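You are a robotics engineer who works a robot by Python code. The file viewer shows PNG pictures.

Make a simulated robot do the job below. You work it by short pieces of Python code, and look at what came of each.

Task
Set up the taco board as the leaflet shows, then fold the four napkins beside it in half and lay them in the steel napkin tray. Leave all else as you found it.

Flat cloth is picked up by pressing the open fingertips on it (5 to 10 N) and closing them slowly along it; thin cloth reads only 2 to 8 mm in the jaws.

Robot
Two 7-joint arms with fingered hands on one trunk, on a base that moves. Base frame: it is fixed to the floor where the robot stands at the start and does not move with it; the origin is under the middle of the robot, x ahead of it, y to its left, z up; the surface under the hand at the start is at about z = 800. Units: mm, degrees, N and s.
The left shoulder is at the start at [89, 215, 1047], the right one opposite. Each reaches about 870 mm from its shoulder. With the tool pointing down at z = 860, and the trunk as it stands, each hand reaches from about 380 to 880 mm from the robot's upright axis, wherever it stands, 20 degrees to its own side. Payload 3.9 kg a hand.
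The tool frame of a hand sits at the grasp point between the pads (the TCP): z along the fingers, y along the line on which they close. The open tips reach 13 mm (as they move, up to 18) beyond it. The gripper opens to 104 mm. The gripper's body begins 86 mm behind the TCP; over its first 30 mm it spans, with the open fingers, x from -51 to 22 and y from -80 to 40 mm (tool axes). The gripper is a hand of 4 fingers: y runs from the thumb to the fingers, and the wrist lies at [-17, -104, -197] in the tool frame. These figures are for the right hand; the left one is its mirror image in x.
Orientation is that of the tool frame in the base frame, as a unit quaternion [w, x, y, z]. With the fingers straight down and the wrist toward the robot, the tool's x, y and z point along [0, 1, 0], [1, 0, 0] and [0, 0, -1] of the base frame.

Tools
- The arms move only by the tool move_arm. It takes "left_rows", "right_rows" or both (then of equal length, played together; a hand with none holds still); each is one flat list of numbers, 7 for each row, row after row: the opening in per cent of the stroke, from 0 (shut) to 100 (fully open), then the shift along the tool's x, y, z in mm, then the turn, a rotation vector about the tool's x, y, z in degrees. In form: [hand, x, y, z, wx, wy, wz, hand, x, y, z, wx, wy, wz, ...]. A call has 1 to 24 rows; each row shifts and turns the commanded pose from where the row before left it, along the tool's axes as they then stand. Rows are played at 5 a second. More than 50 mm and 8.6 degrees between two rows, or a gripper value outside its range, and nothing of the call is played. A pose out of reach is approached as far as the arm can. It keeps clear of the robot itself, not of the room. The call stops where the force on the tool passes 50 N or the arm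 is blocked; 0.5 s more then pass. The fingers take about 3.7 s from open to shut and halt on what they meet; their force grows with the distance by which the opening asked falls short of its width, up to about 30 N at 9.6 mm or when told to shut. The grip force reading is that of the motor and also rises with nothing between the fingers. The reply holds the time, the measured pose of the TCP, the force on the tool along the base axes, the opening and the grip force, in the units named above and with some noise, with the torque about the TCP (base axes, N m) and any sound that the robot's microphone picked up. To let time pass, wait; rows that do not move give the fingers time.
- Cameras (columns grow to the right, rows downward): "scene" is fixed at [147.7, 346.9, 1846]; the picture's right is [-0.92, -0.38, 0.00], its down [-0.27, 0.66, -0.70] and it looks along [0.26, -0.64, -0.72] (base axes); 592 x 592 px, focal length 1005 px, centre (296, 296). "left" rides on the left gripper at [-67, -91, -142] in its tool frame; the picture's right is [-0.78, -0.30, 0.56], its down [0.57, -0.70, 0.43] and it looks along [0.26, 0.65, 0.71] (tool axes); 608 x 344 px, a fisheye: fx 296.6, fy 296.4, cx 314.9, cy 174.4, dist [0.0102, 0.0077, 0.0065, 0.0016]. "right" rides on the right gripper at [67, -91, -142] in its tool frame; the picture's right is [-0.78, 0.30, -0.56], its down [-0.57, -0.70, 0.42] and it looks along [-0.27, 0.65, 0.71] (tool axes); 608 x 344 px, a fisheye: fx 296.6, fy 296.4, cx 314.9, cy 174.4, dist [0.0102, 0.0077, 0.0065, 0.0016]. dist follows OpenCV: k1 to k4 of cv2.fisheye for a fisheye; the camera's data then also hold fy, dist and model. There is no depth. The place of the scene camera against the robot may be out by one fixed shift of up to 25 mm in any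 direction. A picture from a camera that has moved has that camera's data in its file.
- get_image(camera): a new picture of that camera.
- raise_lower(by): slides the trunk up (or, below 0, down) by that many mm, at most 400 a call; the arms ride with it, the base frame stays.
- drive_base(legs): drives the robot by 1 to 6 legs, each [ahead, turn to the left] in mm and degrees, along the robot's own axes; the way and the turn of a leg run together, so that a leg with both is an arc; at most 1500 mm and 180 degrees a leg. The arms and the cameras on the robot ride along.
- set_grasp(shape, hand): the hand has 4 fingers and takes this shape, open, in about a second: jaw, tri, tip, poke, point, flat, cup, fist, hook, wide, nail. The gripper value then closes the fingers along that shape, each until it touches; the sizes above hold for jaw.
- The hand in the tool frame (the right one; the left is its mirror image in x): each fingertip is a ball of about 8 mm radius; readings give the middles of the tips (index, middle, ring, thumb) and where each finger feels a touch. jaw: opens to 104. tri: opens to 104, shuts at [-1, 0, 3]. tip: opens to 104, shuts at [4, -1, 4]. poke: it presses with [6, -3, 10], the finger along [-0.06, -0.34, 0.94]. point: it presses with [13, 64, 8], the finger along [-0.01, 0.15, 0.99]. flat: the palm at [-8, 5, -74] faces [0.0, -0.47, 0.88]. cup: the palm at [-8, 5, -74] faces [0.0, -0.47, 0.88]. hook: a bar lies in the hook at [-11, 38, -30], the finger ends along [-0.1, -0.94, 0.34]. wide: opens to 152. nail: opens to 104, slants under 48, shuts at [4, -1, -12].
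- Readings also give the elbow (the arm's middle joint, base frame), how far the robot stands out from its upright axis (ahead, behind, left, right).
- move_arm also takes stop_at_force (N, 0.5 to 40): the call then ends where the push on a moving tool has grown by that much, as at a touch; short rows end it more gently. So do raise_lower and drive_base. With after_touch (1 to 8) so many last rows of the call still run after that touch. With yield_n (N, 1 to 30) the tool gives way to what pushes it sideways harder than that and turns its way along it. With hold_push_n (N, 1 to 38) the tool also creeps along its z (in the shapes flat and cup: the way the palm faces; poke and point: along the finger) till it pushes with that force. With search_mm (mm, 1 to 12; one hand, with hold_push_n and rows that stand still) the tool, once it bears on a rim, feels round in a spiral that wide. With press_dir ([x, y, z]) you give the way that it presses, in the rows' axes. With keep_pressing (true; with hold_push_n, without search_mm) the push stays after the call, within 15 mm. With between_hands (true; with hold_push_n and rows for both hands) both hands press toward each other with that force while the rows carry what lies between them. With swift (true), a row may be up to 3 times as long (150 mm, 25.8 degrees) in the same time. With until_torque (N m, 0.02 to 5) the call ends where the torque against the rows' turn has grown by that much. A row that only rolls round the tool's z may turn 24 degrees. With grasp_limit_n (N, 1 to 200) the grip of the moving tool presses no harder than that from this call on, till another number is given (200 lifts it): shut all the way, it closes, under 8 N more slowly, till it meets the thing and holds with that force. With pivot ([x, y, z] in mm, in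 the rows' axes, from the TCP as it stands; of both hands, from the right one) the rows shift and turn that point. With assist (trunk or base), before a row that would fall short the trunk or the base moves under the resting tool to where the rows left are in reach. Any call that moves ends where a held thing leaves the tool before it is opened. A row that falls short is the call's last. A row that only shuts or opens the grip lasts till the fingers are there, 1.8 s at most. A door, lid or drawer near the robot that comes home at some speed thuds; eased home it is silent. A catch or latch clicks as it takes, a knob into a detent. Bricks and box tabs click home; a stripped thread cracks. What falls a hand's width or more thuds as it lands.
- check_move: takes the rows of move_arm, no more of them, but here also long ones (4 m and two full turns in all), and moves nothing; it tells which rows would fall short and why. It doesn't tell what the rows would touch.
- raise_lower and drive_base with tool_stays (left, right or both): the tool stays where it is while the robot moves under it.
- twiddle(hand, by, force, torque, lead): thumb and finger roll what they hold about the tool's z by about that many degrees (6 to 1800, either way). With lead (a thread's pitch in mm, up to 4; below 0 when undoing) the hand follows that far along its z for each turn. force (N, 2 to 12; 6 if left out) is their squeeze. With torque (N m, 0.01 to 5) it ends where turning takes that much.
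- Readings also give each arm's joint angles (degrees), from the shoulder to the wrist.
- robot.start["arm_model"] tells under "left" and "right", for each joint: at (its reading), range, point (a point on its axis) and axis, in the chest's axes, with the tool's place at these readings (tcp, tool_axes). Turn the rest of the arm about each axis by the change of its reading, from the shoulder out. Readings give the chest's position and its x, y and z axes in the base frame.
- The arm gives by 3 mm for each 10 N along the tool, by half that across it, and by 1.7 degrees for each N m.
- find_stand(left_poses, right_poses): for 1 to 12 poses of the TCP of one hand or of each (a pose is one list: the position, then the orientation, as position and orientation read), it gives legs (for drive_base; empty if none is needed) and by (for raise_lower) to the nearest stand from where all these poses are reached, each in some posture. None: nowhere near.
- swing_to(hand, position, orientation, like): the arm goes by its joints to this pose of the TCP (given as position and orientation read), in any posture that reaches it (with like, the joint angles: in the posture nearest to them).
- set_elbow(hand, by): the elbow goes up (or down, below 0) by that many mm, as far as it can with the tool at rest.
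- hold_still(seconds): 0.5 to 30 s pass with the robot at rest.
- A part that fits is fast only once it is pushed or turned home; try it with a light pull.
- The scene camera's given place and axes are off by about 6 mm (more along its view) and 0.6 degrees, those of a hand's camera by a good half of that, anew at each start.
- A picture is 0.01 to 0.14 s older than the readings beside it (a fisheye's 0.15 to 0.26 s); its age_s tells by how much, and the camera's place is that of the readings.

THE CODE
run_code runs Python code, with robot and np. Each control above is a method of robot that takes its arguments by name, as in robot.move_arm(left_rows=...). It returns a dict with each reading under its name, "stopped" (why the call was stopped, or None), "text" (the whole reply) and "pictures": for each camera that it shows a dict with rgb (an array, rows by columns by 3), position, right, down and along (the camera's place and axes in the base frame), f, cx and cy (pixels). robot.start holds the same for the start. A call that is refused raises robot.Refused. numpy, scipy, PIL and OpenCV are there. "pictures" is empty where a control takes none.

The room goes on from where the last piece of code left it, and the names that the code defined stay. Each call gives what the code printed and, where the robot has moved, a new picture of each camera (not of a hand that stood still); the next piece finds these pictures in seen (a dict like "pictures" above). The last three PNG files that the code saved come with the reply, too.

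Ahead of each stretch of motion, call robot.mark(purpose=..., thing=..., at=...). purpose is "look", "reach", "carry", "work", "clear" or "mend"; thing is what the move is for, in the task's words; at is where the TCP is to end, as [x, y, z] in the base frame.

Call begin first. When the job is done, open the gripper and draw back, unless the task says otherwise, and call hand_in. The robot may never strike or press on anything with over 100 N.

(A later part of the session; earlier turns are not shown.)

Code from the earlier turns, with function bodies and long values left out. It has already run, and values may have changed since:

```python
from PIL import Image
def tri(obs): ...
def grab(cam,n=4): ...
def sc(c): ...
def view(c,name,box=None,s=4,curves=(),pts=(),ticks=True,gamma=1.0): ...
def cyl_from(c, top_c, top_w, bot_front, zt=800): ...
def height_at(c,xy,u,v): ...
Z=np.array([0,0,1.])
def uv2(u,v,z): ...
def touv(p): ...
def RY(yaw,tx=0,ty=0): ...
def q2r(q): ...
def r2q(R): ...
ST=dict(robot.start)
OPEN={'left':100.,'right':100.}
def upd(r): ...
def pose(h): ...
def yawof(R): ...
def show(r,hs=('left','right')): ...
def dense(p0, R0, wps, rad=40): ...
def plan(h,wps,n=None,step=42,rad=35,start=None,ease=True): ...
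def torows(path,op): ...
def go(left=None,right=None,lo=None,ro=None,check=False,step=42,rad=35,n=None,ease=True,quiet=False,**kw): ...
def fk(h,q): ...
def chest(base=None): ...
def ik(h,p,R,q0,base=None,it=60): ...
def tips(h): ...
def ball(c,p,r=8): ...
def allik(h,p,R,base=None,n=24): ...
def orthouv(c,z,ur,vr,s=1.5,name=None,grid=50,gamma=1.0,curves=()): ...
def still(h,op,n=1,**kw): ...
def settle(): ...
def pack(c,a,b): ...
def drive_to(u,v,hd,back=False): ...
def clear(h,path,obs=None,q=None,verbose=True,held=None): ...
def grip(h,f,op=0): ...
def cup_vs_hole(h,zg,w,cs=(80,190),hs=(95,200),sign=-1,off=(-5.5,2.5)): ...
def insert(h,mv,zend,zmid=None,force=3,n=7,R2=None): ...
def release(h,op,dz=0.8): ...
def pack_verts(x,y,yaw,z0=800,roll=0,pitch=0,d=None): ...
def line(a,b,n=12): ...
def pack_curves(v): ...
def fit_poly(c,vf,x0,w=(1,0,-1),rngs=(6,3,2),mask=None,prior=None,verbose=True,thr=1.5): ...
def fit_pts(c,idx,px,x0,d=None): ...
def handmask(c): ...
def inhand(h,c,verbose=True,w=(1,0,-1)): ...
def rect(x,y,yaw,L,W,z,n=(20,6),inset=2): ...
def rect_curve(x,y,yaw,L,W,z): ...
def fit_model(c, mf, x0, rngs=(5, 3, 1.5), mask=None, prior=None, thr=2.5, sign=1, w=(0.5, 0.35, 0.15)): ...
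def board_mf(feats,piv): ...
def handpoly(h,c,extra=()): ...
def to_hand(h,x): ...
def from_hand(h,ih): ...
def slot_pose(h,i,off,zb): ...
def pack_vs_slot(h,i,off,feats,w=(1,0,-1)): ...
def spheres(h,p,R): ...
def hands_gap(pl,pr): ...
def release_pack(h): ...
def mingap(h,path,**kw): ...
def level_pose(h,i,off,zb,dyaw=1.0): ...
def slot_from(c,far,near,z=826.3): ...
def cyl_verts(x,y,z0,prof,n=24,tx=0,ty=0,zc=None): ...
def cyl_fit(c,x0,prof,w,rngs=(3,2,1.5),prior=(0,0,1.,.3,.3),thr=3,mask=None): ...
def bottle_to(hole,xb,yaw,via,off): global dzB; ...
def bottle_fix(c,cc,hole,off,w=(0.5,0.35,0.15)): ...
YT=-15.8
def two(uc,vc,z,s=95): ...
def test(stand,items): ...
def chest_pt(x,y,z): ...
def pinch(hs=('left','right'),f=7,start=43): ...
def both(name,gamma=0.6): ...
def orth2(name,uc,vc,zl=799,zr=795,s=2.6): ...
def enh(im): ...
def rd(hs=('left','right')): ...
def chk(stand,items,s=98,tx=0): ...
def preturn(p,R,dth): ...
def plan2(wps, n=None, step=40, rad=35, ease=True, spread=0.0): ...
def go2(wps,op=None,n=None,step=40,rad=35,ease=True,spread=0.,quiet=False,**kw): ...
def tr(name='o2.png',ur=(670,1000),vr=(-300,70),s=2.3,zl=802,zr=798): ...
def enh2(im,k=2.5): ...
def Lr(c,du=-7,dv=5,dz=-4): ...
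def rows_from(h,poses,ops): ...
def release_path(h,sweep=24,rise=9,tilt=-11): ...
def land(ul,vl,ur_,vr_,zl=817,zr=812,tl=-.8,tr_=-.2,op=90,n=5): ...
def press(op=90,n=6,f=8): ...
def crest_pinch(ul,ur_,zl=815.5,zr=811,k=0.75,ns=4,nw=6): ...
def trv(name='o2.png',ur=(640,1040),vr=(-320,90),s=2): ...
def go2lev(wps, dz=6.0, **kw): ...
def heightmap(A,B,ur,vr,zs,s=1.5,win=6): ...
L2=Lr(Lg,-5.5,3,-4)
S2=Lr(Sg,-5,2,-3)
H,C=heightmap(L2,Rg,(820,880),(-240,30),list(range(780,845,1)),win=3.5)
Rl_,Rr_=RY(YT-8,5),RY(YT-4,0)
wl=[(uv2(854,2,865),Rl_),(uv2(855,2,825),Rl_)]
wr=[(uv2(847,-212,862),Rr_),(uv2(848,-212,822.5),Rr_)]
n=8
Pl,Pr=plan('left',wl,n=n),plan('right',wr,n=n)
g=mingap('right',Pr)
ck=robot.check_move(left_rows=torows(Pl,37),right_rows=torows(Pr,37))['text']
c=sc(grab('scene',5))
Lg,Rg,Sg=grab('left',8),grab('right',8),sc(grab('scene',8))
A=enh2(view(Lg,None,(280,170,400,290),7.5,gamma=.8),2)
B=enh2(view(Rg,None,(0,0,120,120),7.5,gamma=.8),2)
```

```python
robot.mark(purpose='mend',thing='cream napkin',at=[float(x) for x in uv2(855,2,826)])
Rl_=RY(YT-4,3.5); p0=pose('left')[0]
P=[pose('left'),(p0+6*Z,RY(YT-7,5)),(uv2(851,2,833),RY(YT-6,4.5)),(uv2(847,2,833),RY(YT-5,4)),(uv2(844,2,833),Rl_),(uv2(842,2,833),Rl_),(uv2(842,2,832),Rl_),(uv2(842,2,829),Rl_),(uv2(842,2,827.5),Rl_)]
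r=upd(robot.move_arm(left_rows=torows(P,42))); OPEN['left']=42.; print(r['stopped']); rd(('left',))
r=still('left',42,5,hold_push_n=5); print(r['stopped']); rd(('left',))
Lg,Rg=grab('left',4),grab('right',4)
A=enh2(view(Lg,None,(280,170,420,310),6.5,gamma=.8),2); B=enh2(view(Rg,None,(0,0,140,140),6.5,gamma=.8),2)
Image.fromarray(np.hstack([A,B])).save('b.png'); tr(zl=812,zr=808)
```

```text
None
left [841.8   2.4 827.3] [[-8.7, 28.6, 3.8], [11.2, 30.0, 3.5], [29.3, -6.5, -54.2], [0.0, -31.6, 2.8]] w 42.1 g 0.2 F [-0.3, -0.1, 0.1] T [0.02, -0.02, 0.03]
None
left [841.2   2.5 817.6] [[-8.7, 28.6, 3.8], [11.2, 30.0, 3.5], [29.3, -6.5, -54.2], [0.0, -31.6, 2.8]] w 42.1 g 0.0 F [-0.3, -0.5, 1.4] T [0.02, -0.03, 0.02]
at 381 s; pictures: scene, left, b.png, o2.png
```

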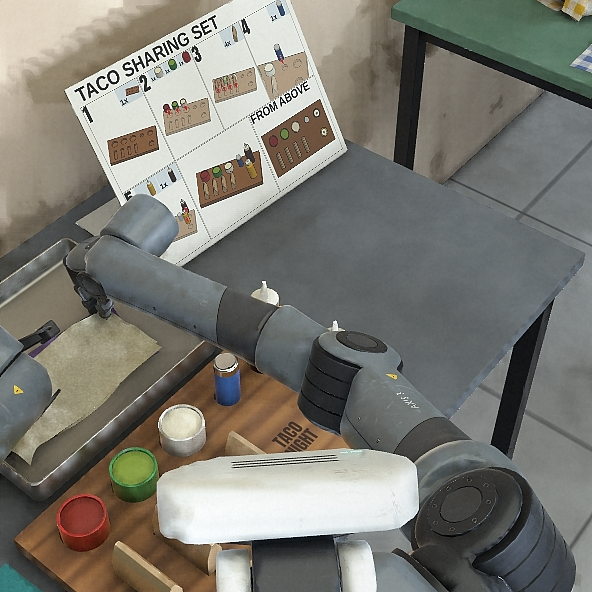

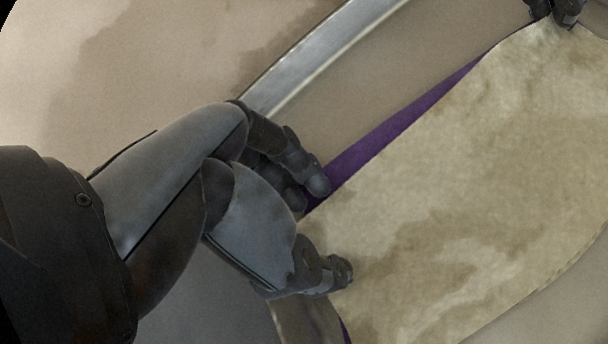

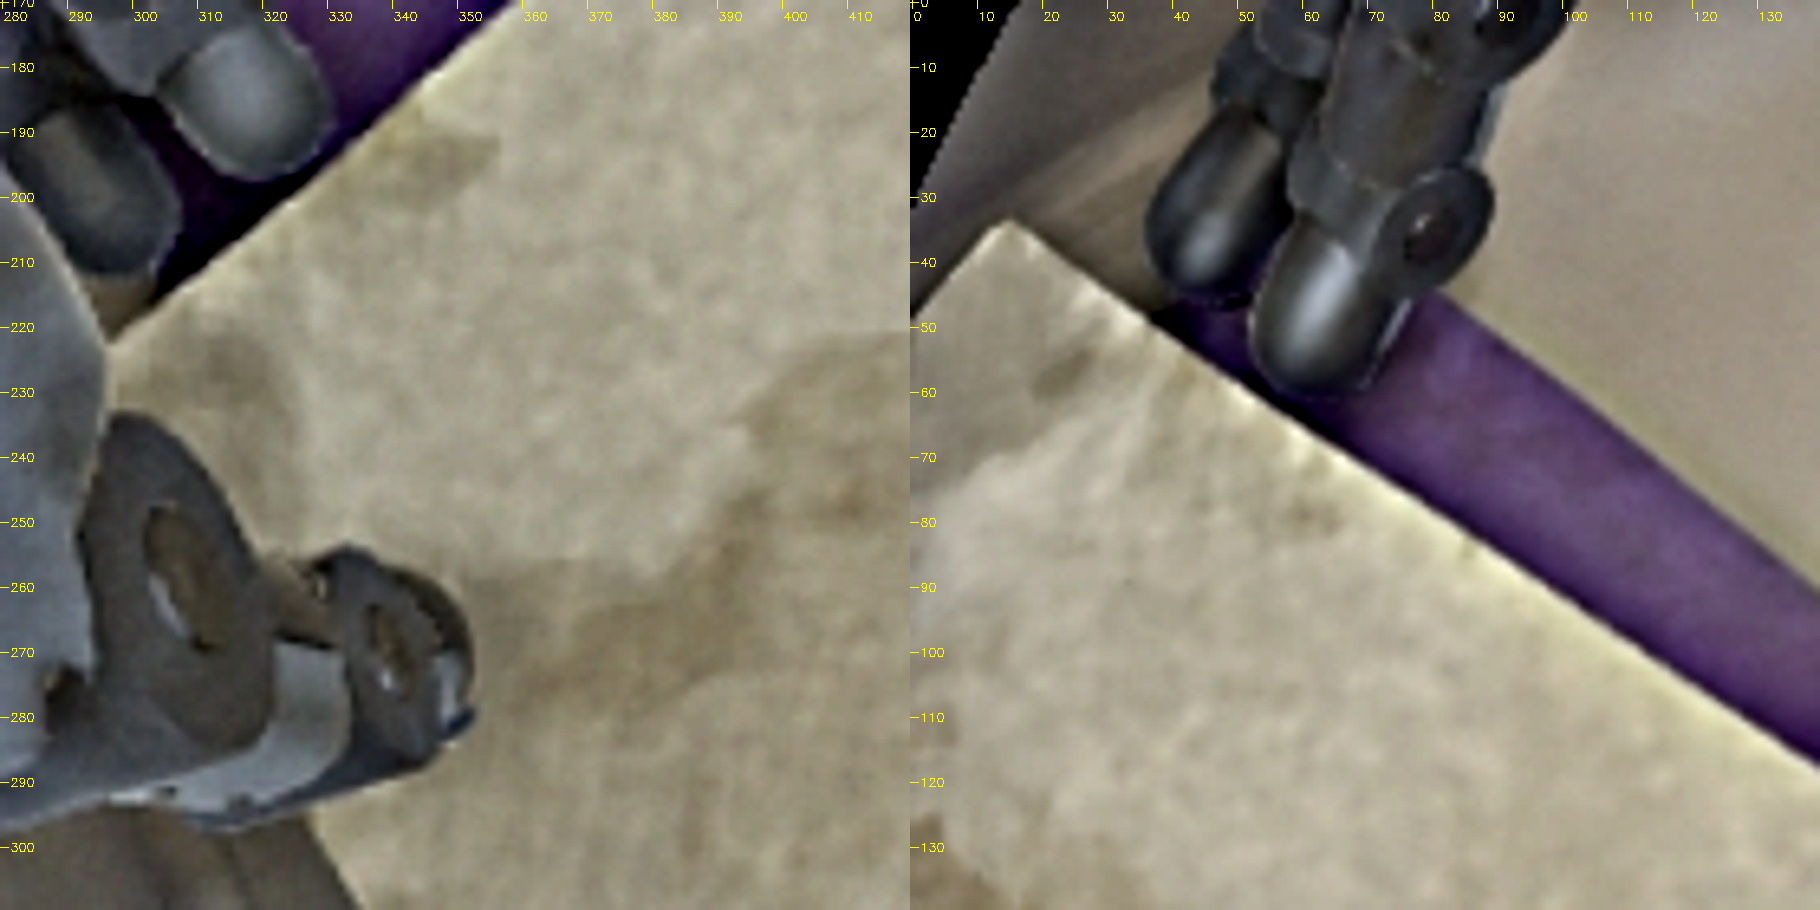

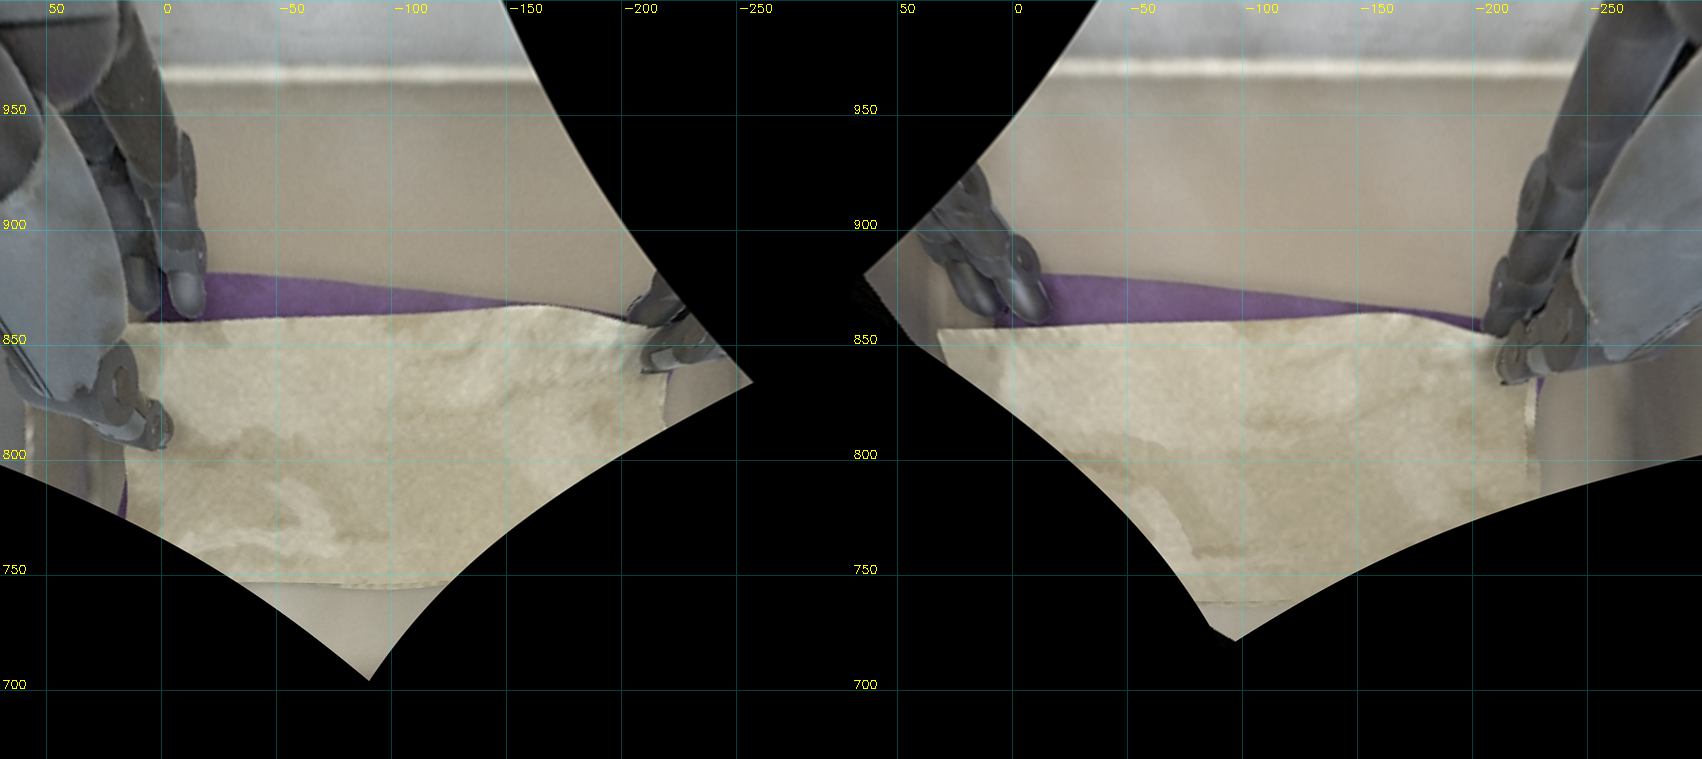

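```python
rows=[42.,0,0,0,-2.0,0,0]+[42.,0,0,0,0,0,0]+[0.,0,2.2,0,0,0,0]*4+[0.,0,0,0,0,0,0]*6
r=upd(robot.move_arm(left_rows=rows,hold_push_n=4)); OPEN['left']=0.; print(r['stopped']); settle(); rd()
Lg,Rg=grab('left',4),grab('right',4)
A=enh2(view(Lg,None,(280,170,420,310),6.5,gamma=.8),2); B=enh2(view(Rg,None,(0,0,140,140),6.5,gamma=.8),2)
Image.fromarray(np.hstack([A,B])).save('a.png'); tr(zl=812,zr=808)
c=sc(grab('scene',5)); orthouv(c,808,(670,1000),(-300,70),2.5,'b.png',gamma=.8)
```

```text
None
left [849.8   1.6 816.9] [[-6.7, 4.3, 4.4], [10.5, 3.2, 5.4], [30.1, -6.1, -61.0], [1.0, -8.9, 3.1]] w 0.0 g 14.1 F [0.4, -0.1, 3.0] T [-0.02, 0.04, 0.0]
right [ 847.8 -212.7  823.3] [[7.5, 5.1, 5.4], [-11.1, 4.3, 3.5], [-30.2, -3.5, -63.7], [-0.3, -10.5, 4.0]] w 0.0 g 14.1 F [-0.3, 0.8, -0.3] T [-0.08, -0.09, -0.04]
at 384 s; pictures: scene, left, a.png, o2.png, b.png
```

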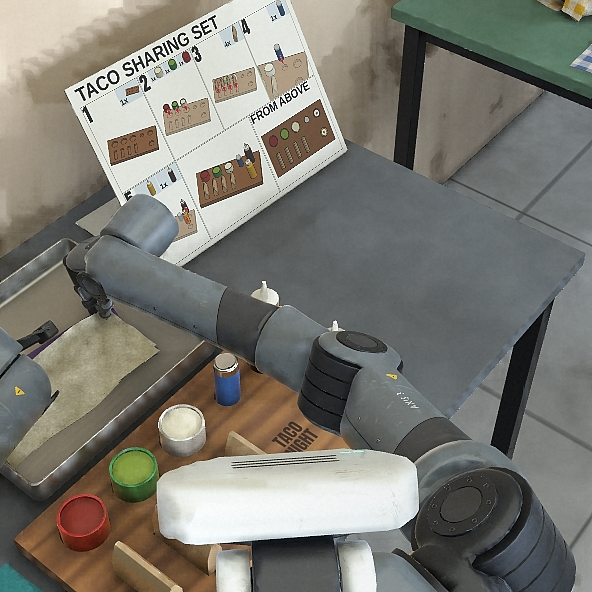

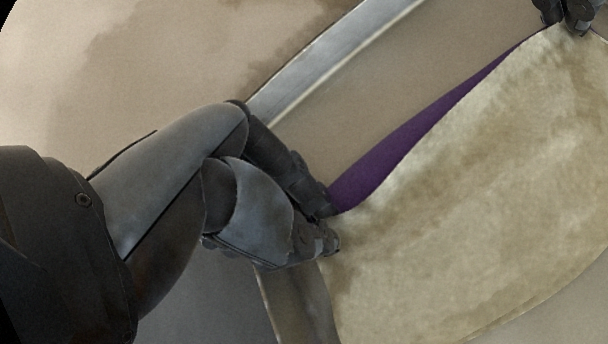

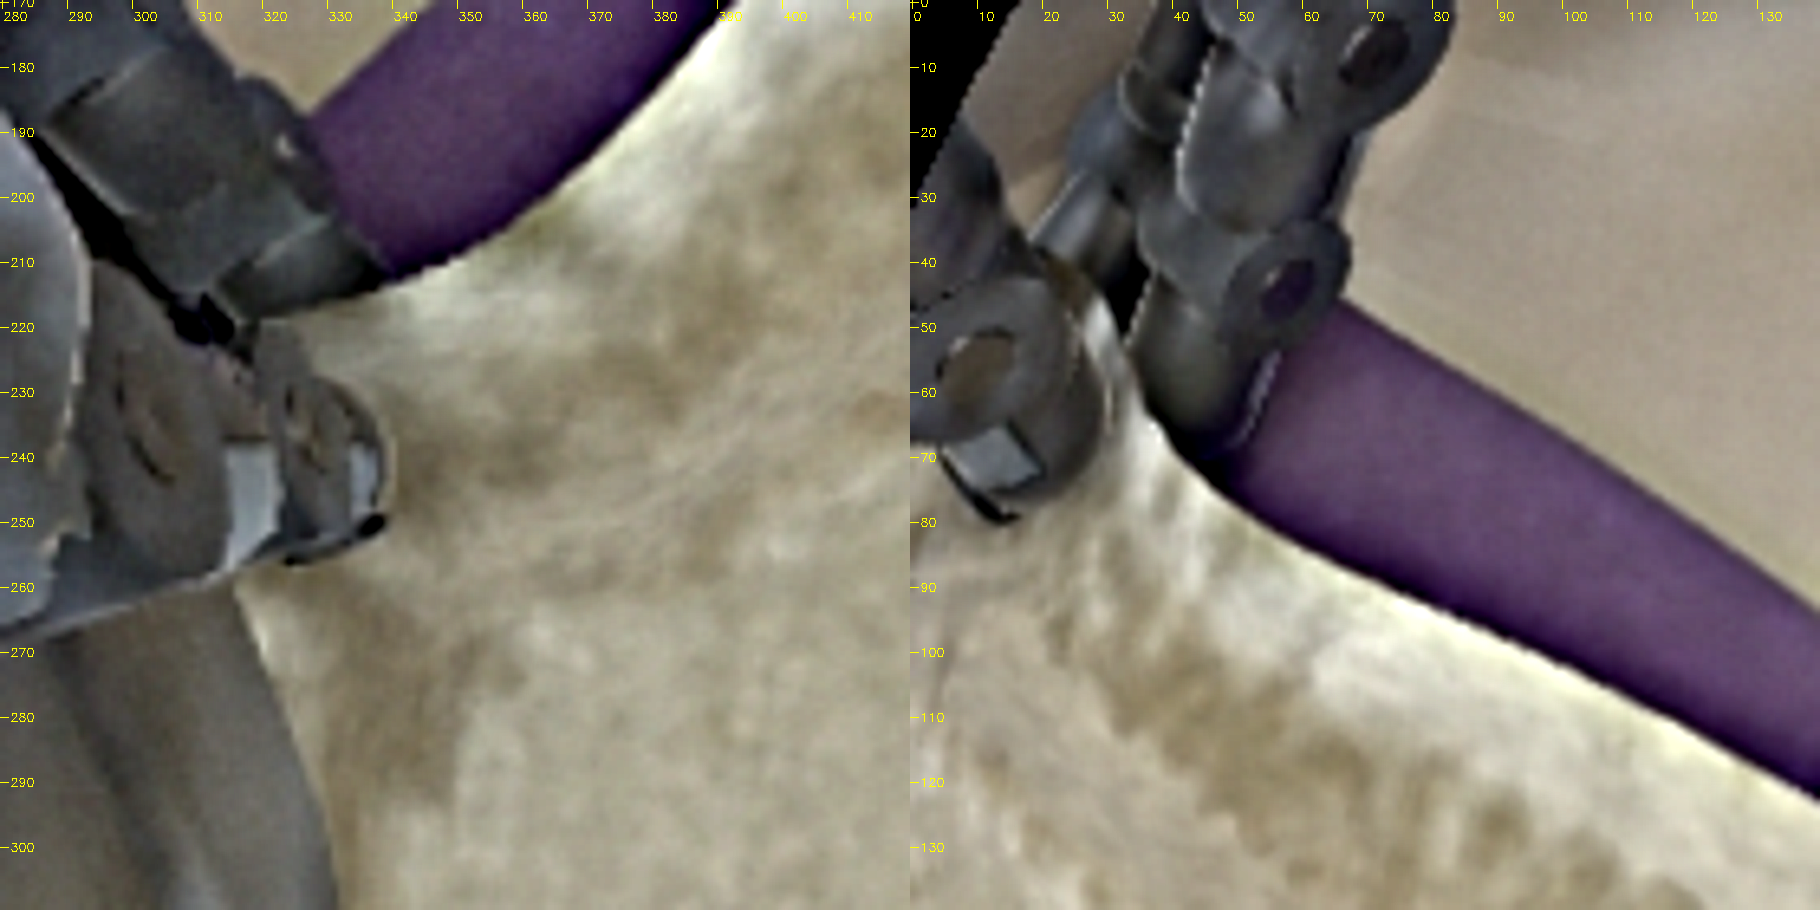

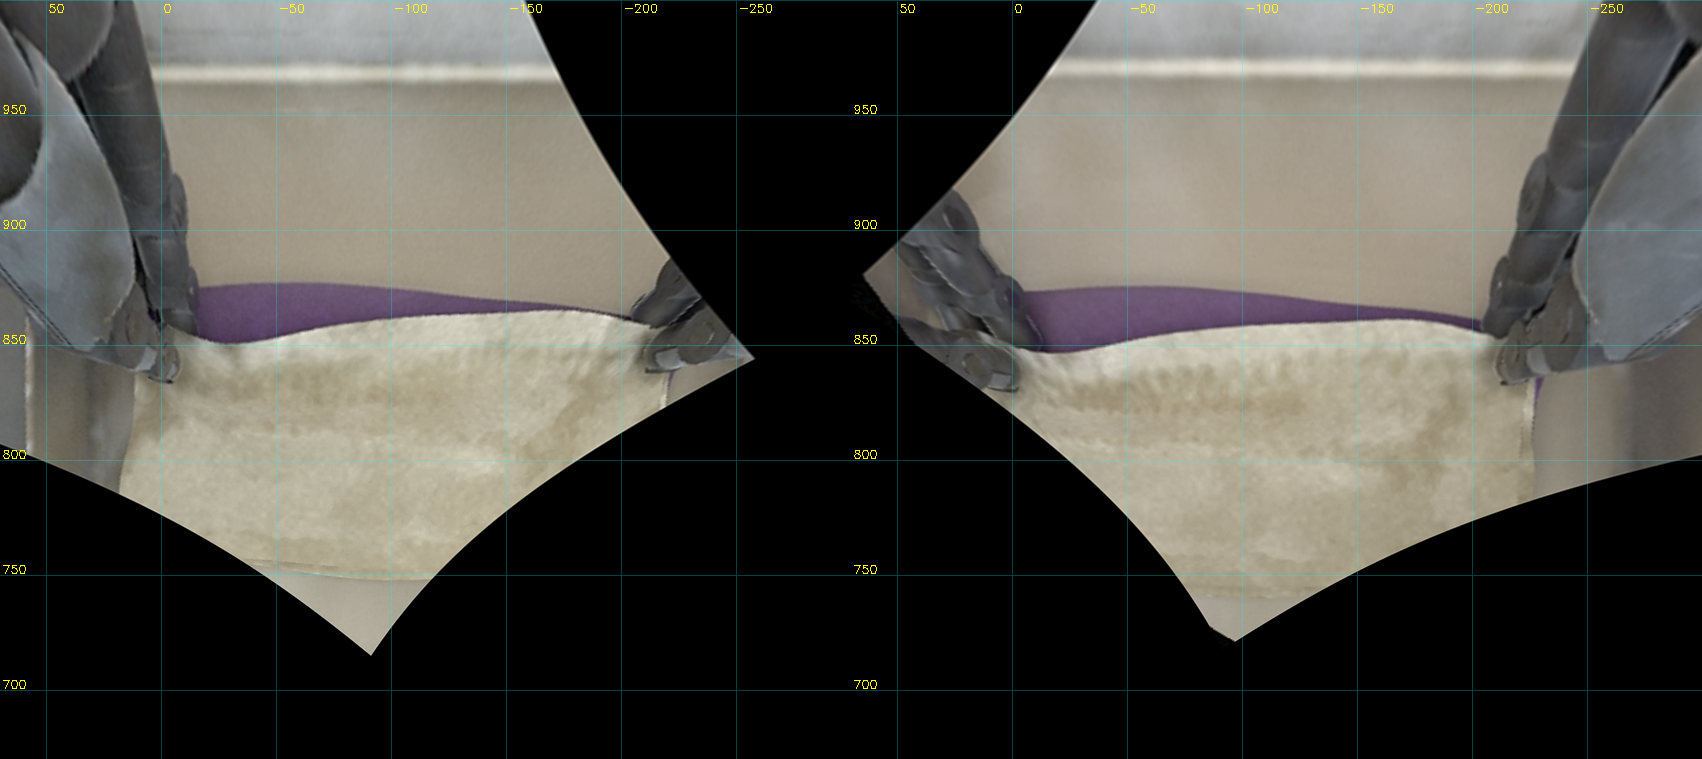

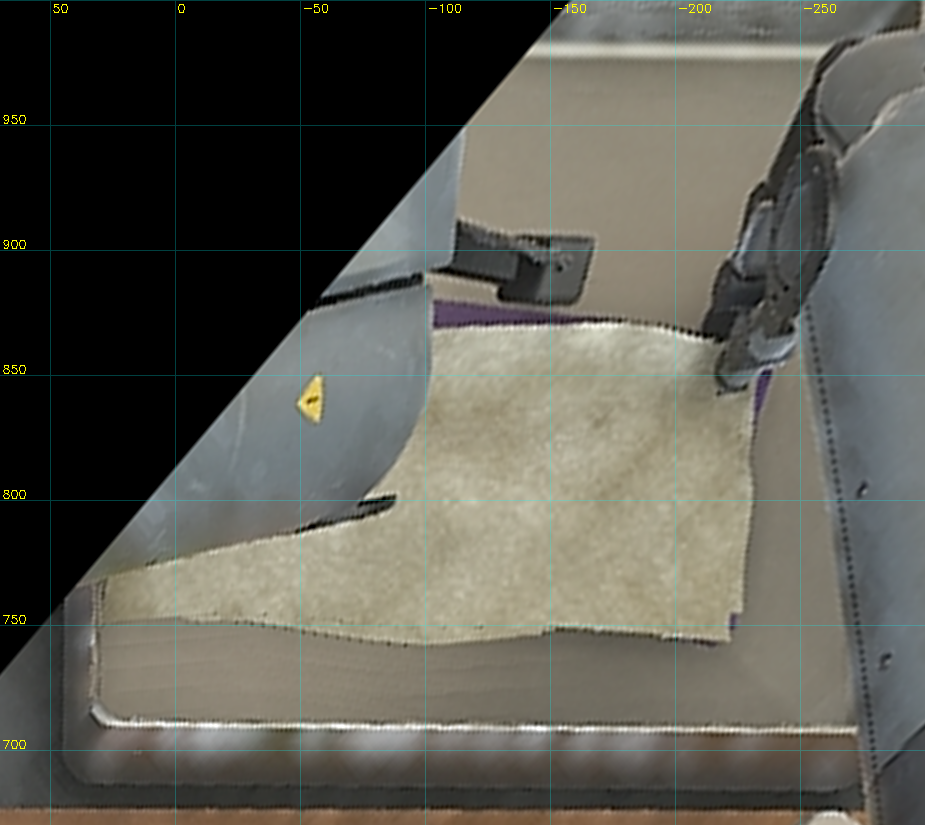

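```python
Lg,Rg,Sg=grab('left',12),grab('right',12),sc(grab('scene',14))
Image.fromarray(enh2(view(Sg,None,(0,380,120,485),10,gamma=.7),2.5)).save('c.png')
Image.fromarray(enh2(view(Lg,None,(310,220,608,344),5,gamma=.9),3)).save('a.png')
res=[]
for du in (-8,-7,-6,-5,-4,-3):
    H,C=heightmap(Lr(Lg,du,3,-4),Rg,(765,840),(-170,-30),list(range(780,830,2)),s=1.); res.append((round(float(C.mean()),3),du))
du=max(res)[1]; print(res)
ur,vr=(735,865),(-230,40)
H,C=heightmap(Lr(Lg,du,3,-4),Rg,ur,vr,list(range(780,835,1)),win=5)
print('     v:',list(range(20,-221,-20)))
for u_ in range(850,740,-10):
    print(u_,' '.join('%4d'%H[int((ur[1]-u_)*1.5),int((vr[1]-v_)*1.5)] if C[int((ur[1]-u_)*1.5),int((vr[1]-v_)*1.5)]>.45 else '   .' for v_ in range(20,-221,-20)))
```

```text
[(0.406, -8), (0.486, -7), (0.532, -6), (0.501, -5), (0.446, -4), (0.403, -3)]
     v: [20, 0, -20, -40, -60, -80, -100, -120, -140, -160, -180, -200, -220]
850    .    .  811  790  800  804  808  809  805  787  809  808    .
840    .  803  788  794  814  816  817  825  817    .  792  780  792
830    .    .  787  815  833  834  780  796  796  796  793  791  792
820    .  804  787  827  834  789    .  803    .  795  791  790  796
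810    .    .    .  808  797  790  804  804  801  795  793    .    .
800    .    .    .    .  811  807  803  803  799  796    .    .    .
790    .    .    .    .  805  804  802  800  799    .    .    .    .
780    .    .    .    .    .  803  800  798  796    .    .    .    .
770    .    .    .    .    .  803  801  799    .    .    .    .    .
760    .    .    .    .    .  801  800  801    .    .    .    .    .
750    .    .    .    .    .    .  800    .    .    .    .    .    .
at 384 s; pictures: c.png, a.png
```

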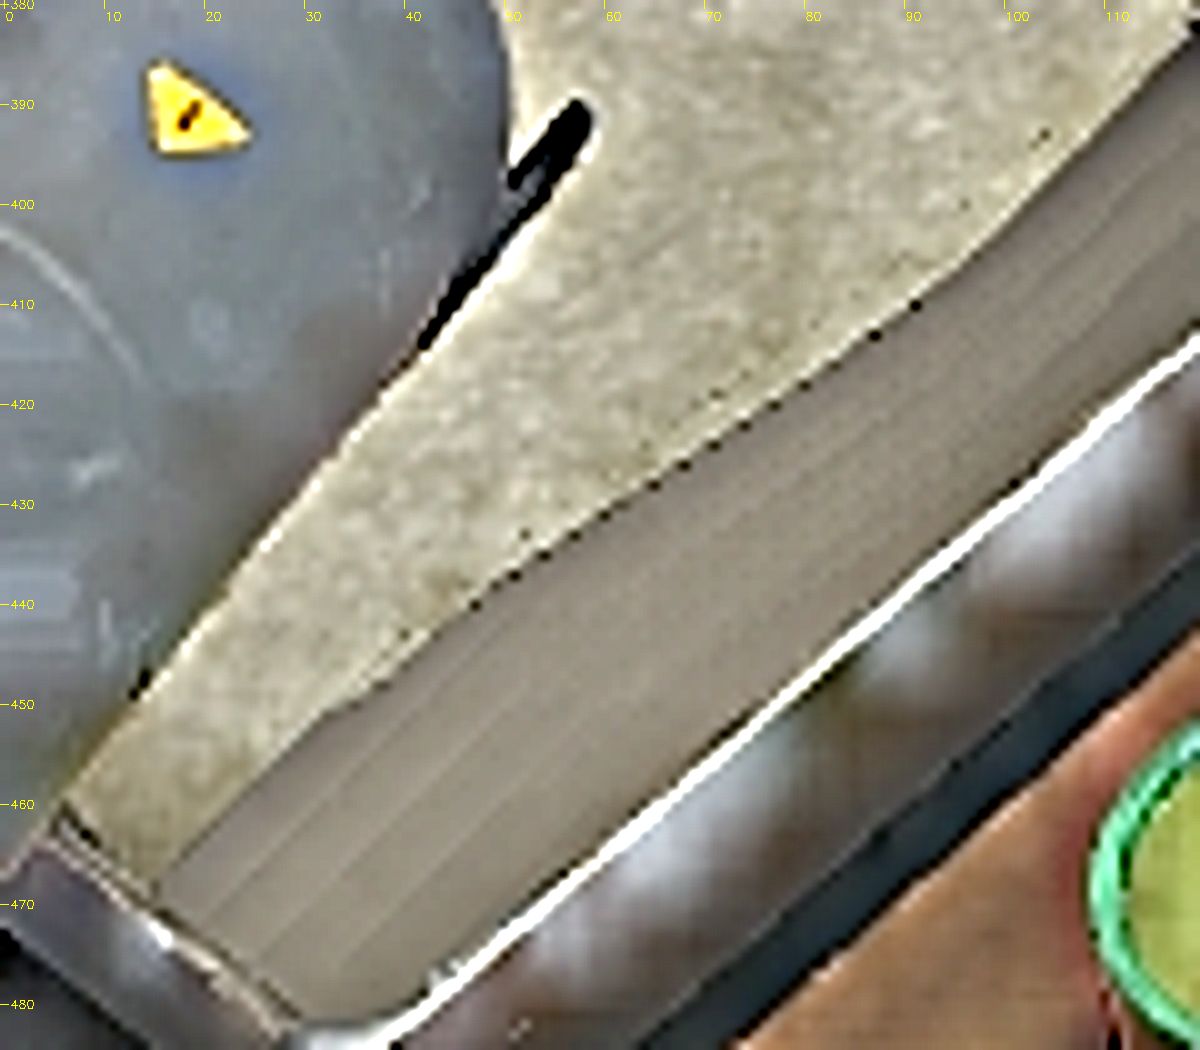

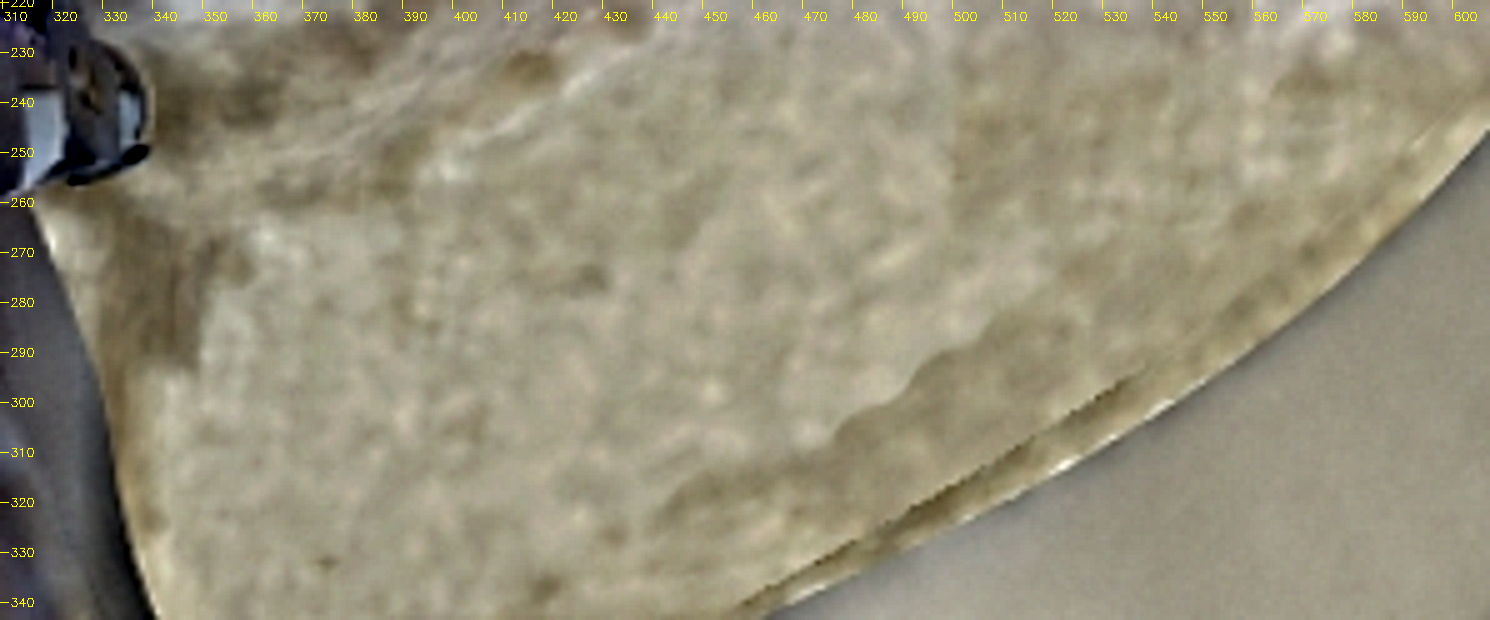

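```python
def release_path(h,sweep=20,rise=9,tilt=-10,up=2.5,fw=16):
    p,R=pose(h); u,v,z=touv(p); out=[]; y0=yawof(R)
    for i in range(1,6): t=i/5; out.append((uv2(u+fw*t,v,z+up*min(1,t*2.5)),RY(y0,-4*t)))
    z+=up
    for i in range(1,4): t=i/3; out.append((uv2(u+fw+sweep*t,v,z+rise*t),RY(y0,-4+(tilt+4)*t)))
    out.append((uv2(u+fw+sweep,v,z+28),RY(y0,tilt+1)))
    out.append((uv2(u+18,v,z+60),RY((y0+YT)/2,-5)))
    out.append((uv2(u-8,v,z+88),RY(YT,-1)))
    out.append((uv2(u-22,v,z+98),RY(YT,0)))
    return [(p,R)]+out
Pl,Pr=release_path('left',sweep=18,up=11,rise=6),release_path('right',sweep=12,up=3,rise=7,tilt=-9)
clear('left',Pl); g=mingap('right',Pr)
ck=robot.check_move(left_rows=torows(Pl,30),right_rows=torows(Pr,30))['text']; print(ck.splitlines()[0])
if g>15 and ck.startswith('every row'):
    robot.mark(purpose='clear',thing='cream napkin',at=[float(x) for x in Pr[-1][0]])
    ops=[34]*8+[40,50,60,70]
    r=upd(robot.move_arm(left_rows=torows(Pl,ops),right_rows=torows(Pr,ops))); OPEN['left']=OPEN['right']=70.; show(r)
    settle()
c=sc(grab('scene',5)); orthouv(c,808,(670,1000),(-300,70),2.5,'b.png',gamma=.8)
both('now.png',.8); tr(zl=812,zr=808)
```

```text
margin 32 err 0.0 q [ 80.  19. -74.  63.  46. -75.  79.] {}
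margin 42 err 0.0 q [ 58.  41. -40.  66.  55. -63.  14.] {'brown': (38, 'forearm'), 'browncap': (48, 'forearm')}
every row is in reach
t 387.5 stopped: None base [178.9, 154.0, -28.7] chest z 1151.7
left [ 797.7 -223.7  924.1] uv [828.5   1.9 924.1] yaw -15.8 z [-0.003  0.    -1.   ] F [-0.3, -0.1, -0.1] T [0.03, -0.03, 0.03] w 70.1 g 0.0 
   tips [[-10.6, 44.0, 3.9], [10.5, 44.4, 3.5], [29.6, -7.6, -54.0], [-0.2, -44.6, 3.6]] q [86.9, 21.2, -85.3, 64.9, 56.1, -69.7, 83.5] elbow [614.1, 159.9, 1155.0]
right [ 736.9 -429.8  923.4] uv [ 826.1 -212.9  923.4] yaw -16.3 z [ 0.003 -0.    -1.   ] F [-0.3, 0.7, -0.1] T [-0.09, -0.06, -0.06] w 70.8 g 0.1 
   tips [[10.9, 44.1, 3.8], [-11.3, 44.0, 3.8], [-29.3, -7.1, -54.2], [0.6, -44.8, 2.9]] q [57.8, 41.4, -39.4, 66.1, 54.3, -62.7, 14.9] elbow [298.0, -312.8, 1070.8]
   left joints allow a turn about the tool's z of : [80.0, -30.0]
   right joints allow a turn about the tool's z of : [30.0, -30.0]
at 388 s; pictures: scene, right, left, b.png, now.png, o2.png
```

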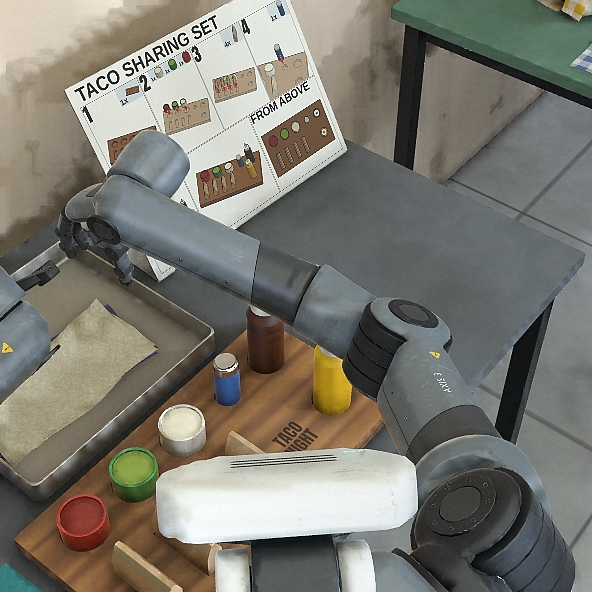

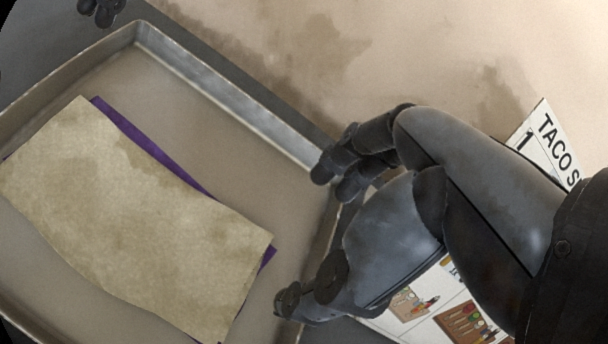

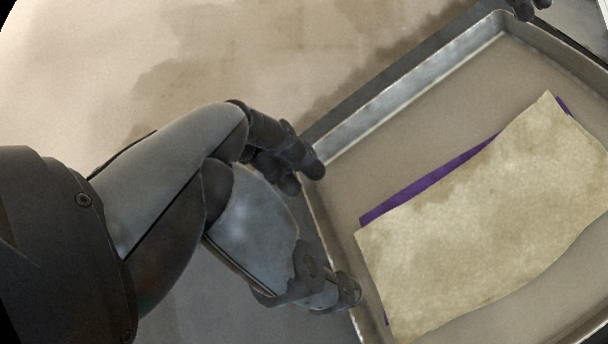

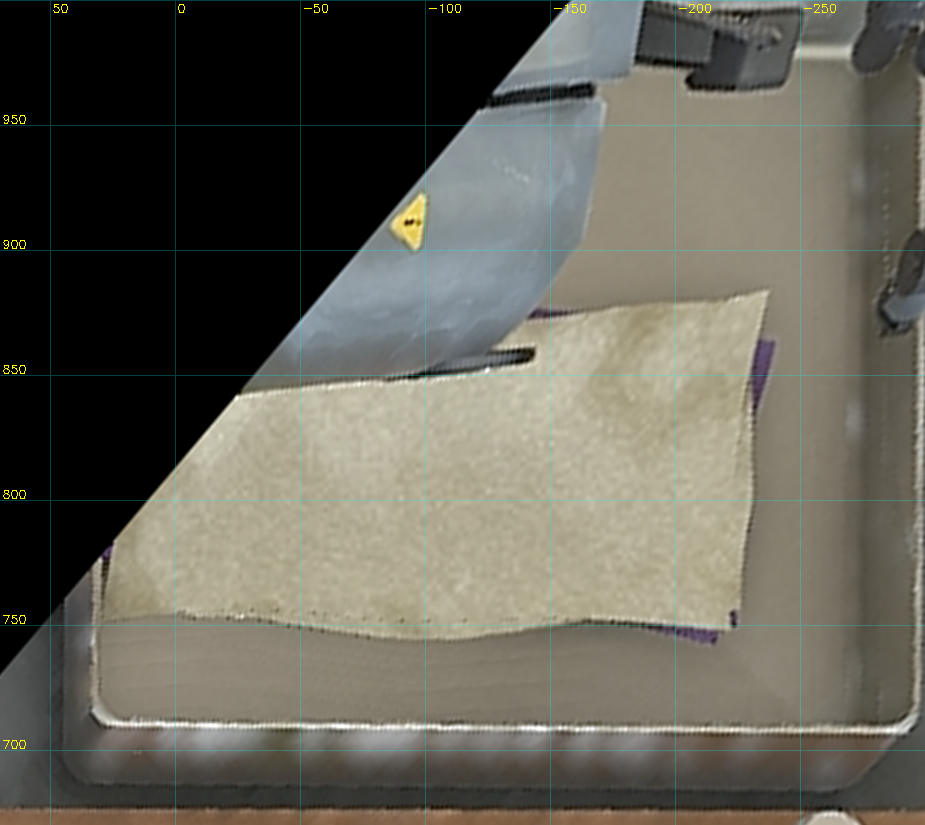

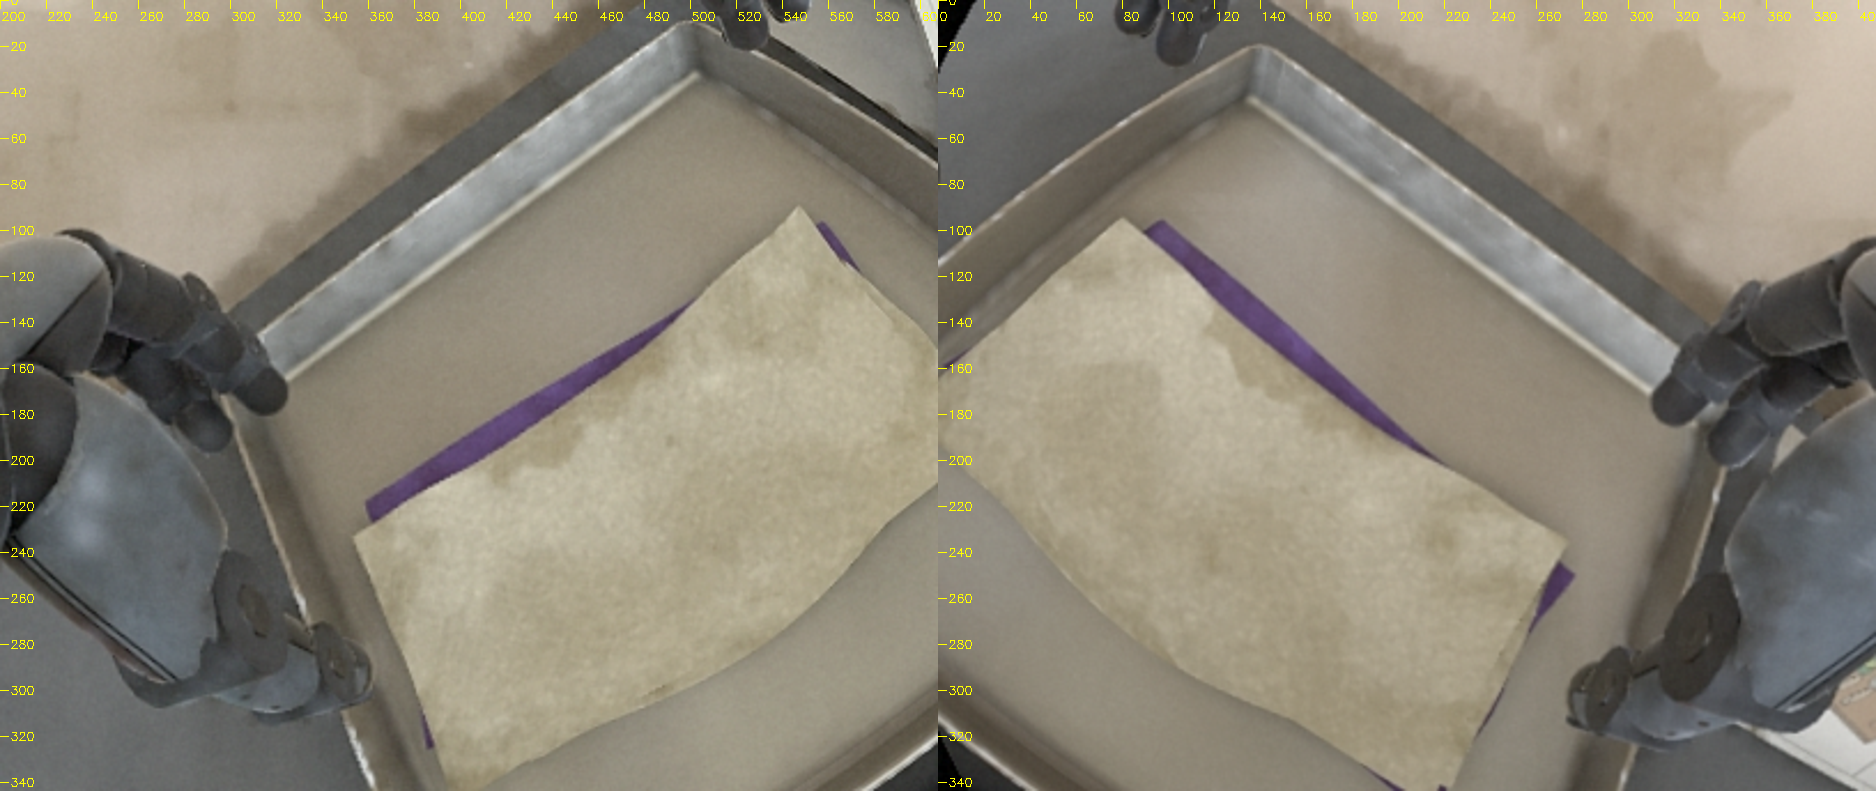

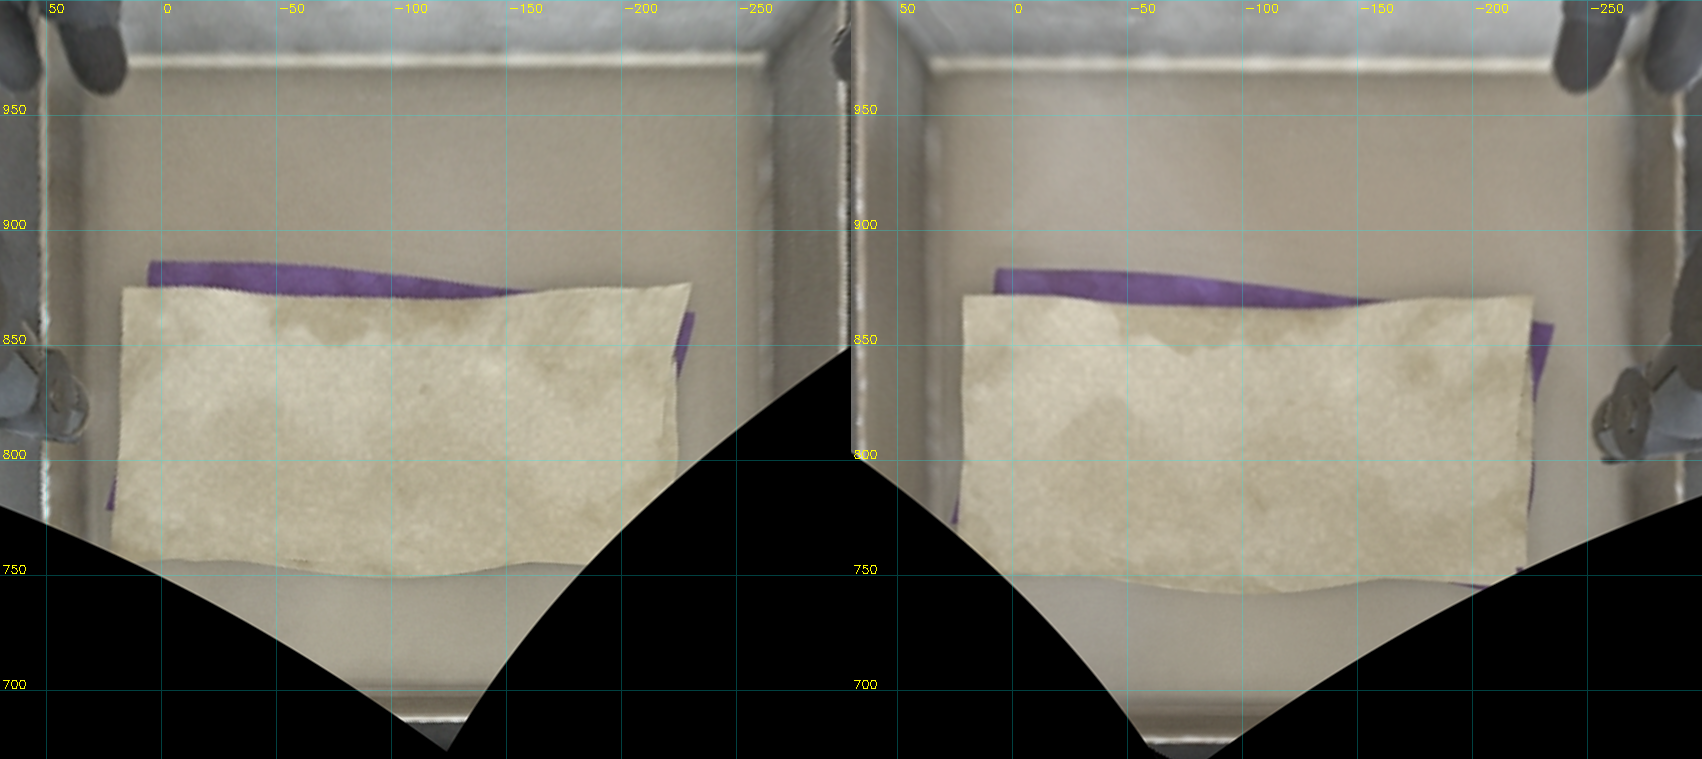

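```python
chk((-29,214,1,1150),[(545,246,890),(558,246,809),(575,240,940),(640,150,985)],s=101)
robot.mark(purpose='reach',thing='teal napkin',at=[float(x) for x in uv2(556,145,807)])
r=upd(robot.drive_base(legs=[[-165,14]])); show(r); print(touv(ST['robot x, y, heading'][:2]))
wl=[(uv2(650,270,915),RY(YT+5,-.4)),(uv2(548,347,892),RY(YT,-.6))]; wr=[(uv2(660,68,915),RY(YT+5,-.2)),(uv2(543,145,887),RY(YT,-.2))]
wl,wr=wl[1:],wr[1:]
n=9; Pl,Pr=plan('left',wl,n=n),plan('right',wr,n=n)
print(hands_gap(Pl,Pr)); clear('left',Pl); g=mingap('right',Pr)
print([touv(p).round().tolist() for p,_ in Pr])
go(left=wl,right=wr,n=n,check=True)
```

```text
(545, 246, 890): l m22 q=[ 70  67 -83 122  41 -64  84] r m27 q=[ 45  46 -55 117  28 -85  71] el[ 262. -166. 1022.] wr[ 440.  128. 1086.] d[366. 273.]
(558, 246, 809): l m32 q=[ 59  59 -83 111  30 -60  85] r m36 q=[ 43  44 -63 108  22 -74  74] el[ 255. -159. 1005.] wr[ 454.  128. 1006.] d[367. 277.]
(575, 240, 940): l m26 q=[ 71  64 -76 117  49 -68  77] r m29 q=[ 59  53 -60 115  41 -81  73] el[ 288. -174. 1092.] wr[ 470.  122. 1137.] d[356. 268.]
(640, 150, 985): l m43 q=[ 83  45 -77  96  56 -72  74] r m39 q=[ 64  62 -58 104  54 -72  60] el[ 276. -201. 1136.] wr[ 536.   32. 1182.] d[342. 277.]
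t 389.9 stopped: None base [27.2, 215.9, -14.5] chest z 1151.9
left [718.1  -0.6 924.8] uv [691.1 194.9 924.8] yaw -1.6 z [ 0.  0. -1.] F [-0.3, 0.0, 0.1] T [0.01, -0.02, 0.02] w 70.1 g 0.0 
   tips [[-10.6, 44.0, 3.9], [10.5, 44.4, 3.5], [29.6, -7.6, -54.0], [-0.2, -44.6, 3.6]] q [86.9, 21.2, -85.3, 64.9, 56.1, -69.9, 83.5] elbow [447.0, 327.1, 1154.9]
right [ 710.4 -214.6  924.3] uv [742.  -13.1 924.3] yaw -1.9 z [ 0.003 -0.    -1.   ] F [-0.3, 0.6, -0.4] T [-0.08, -0.06, -0.04] w 71.8 g 0.1 
   tips [[10.9, 44.1, 3.8], [-11.3, 44.0, 3.8], [-29.3, -7.1, -54.2], [0.6, -44.8, 2.9]] q [57.9, 41.3, -39.4, 66.0, 54.3, -62.7, 14.9] elbow [257.0, -209.0, 1071.0]
[-32.6 215.1   0. ]
(24, 8, 'cam', 'cam')
margin 25 err 0.0 q [ 68.  65. -81. 119.  40. -65.  83.] {}
margin 27 err 0.0 q [ 47.  48. -58. 117.  29. -83.  73.] {}
[[742.0, -13.0, 924.0], [729.0, -3.0, 922.0], [703.0, 18.0, 917.0], [676.0, 39.0, 912.0], [650.0, 60.0, 907.0], [624.0, 80.0, 902.0], [598.0, 101.0, 897.0], [572.0, 122.0, 892.0], [552.0, 138.0, 889.0], [543.0, 145.0, 887.0]]
9 rows; every row is in reach
left fingertips at the last pose, as now bent (base frame): [[662.0, 162.0, 889.0], [668.0, 183.0, 889.0], [623.0, 215.0, 946.0], [579.0, 197.0, 889.0]]
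right fingertips at the last pose, as now bent (base frame): [[608.0, -10.0, 883.0], [602.0, -31.0, 883.0], [548.0, -35.0, 941.0], [520.0, 4.0, 884.0]]
at 390 s; pictures: scene, right, left
```

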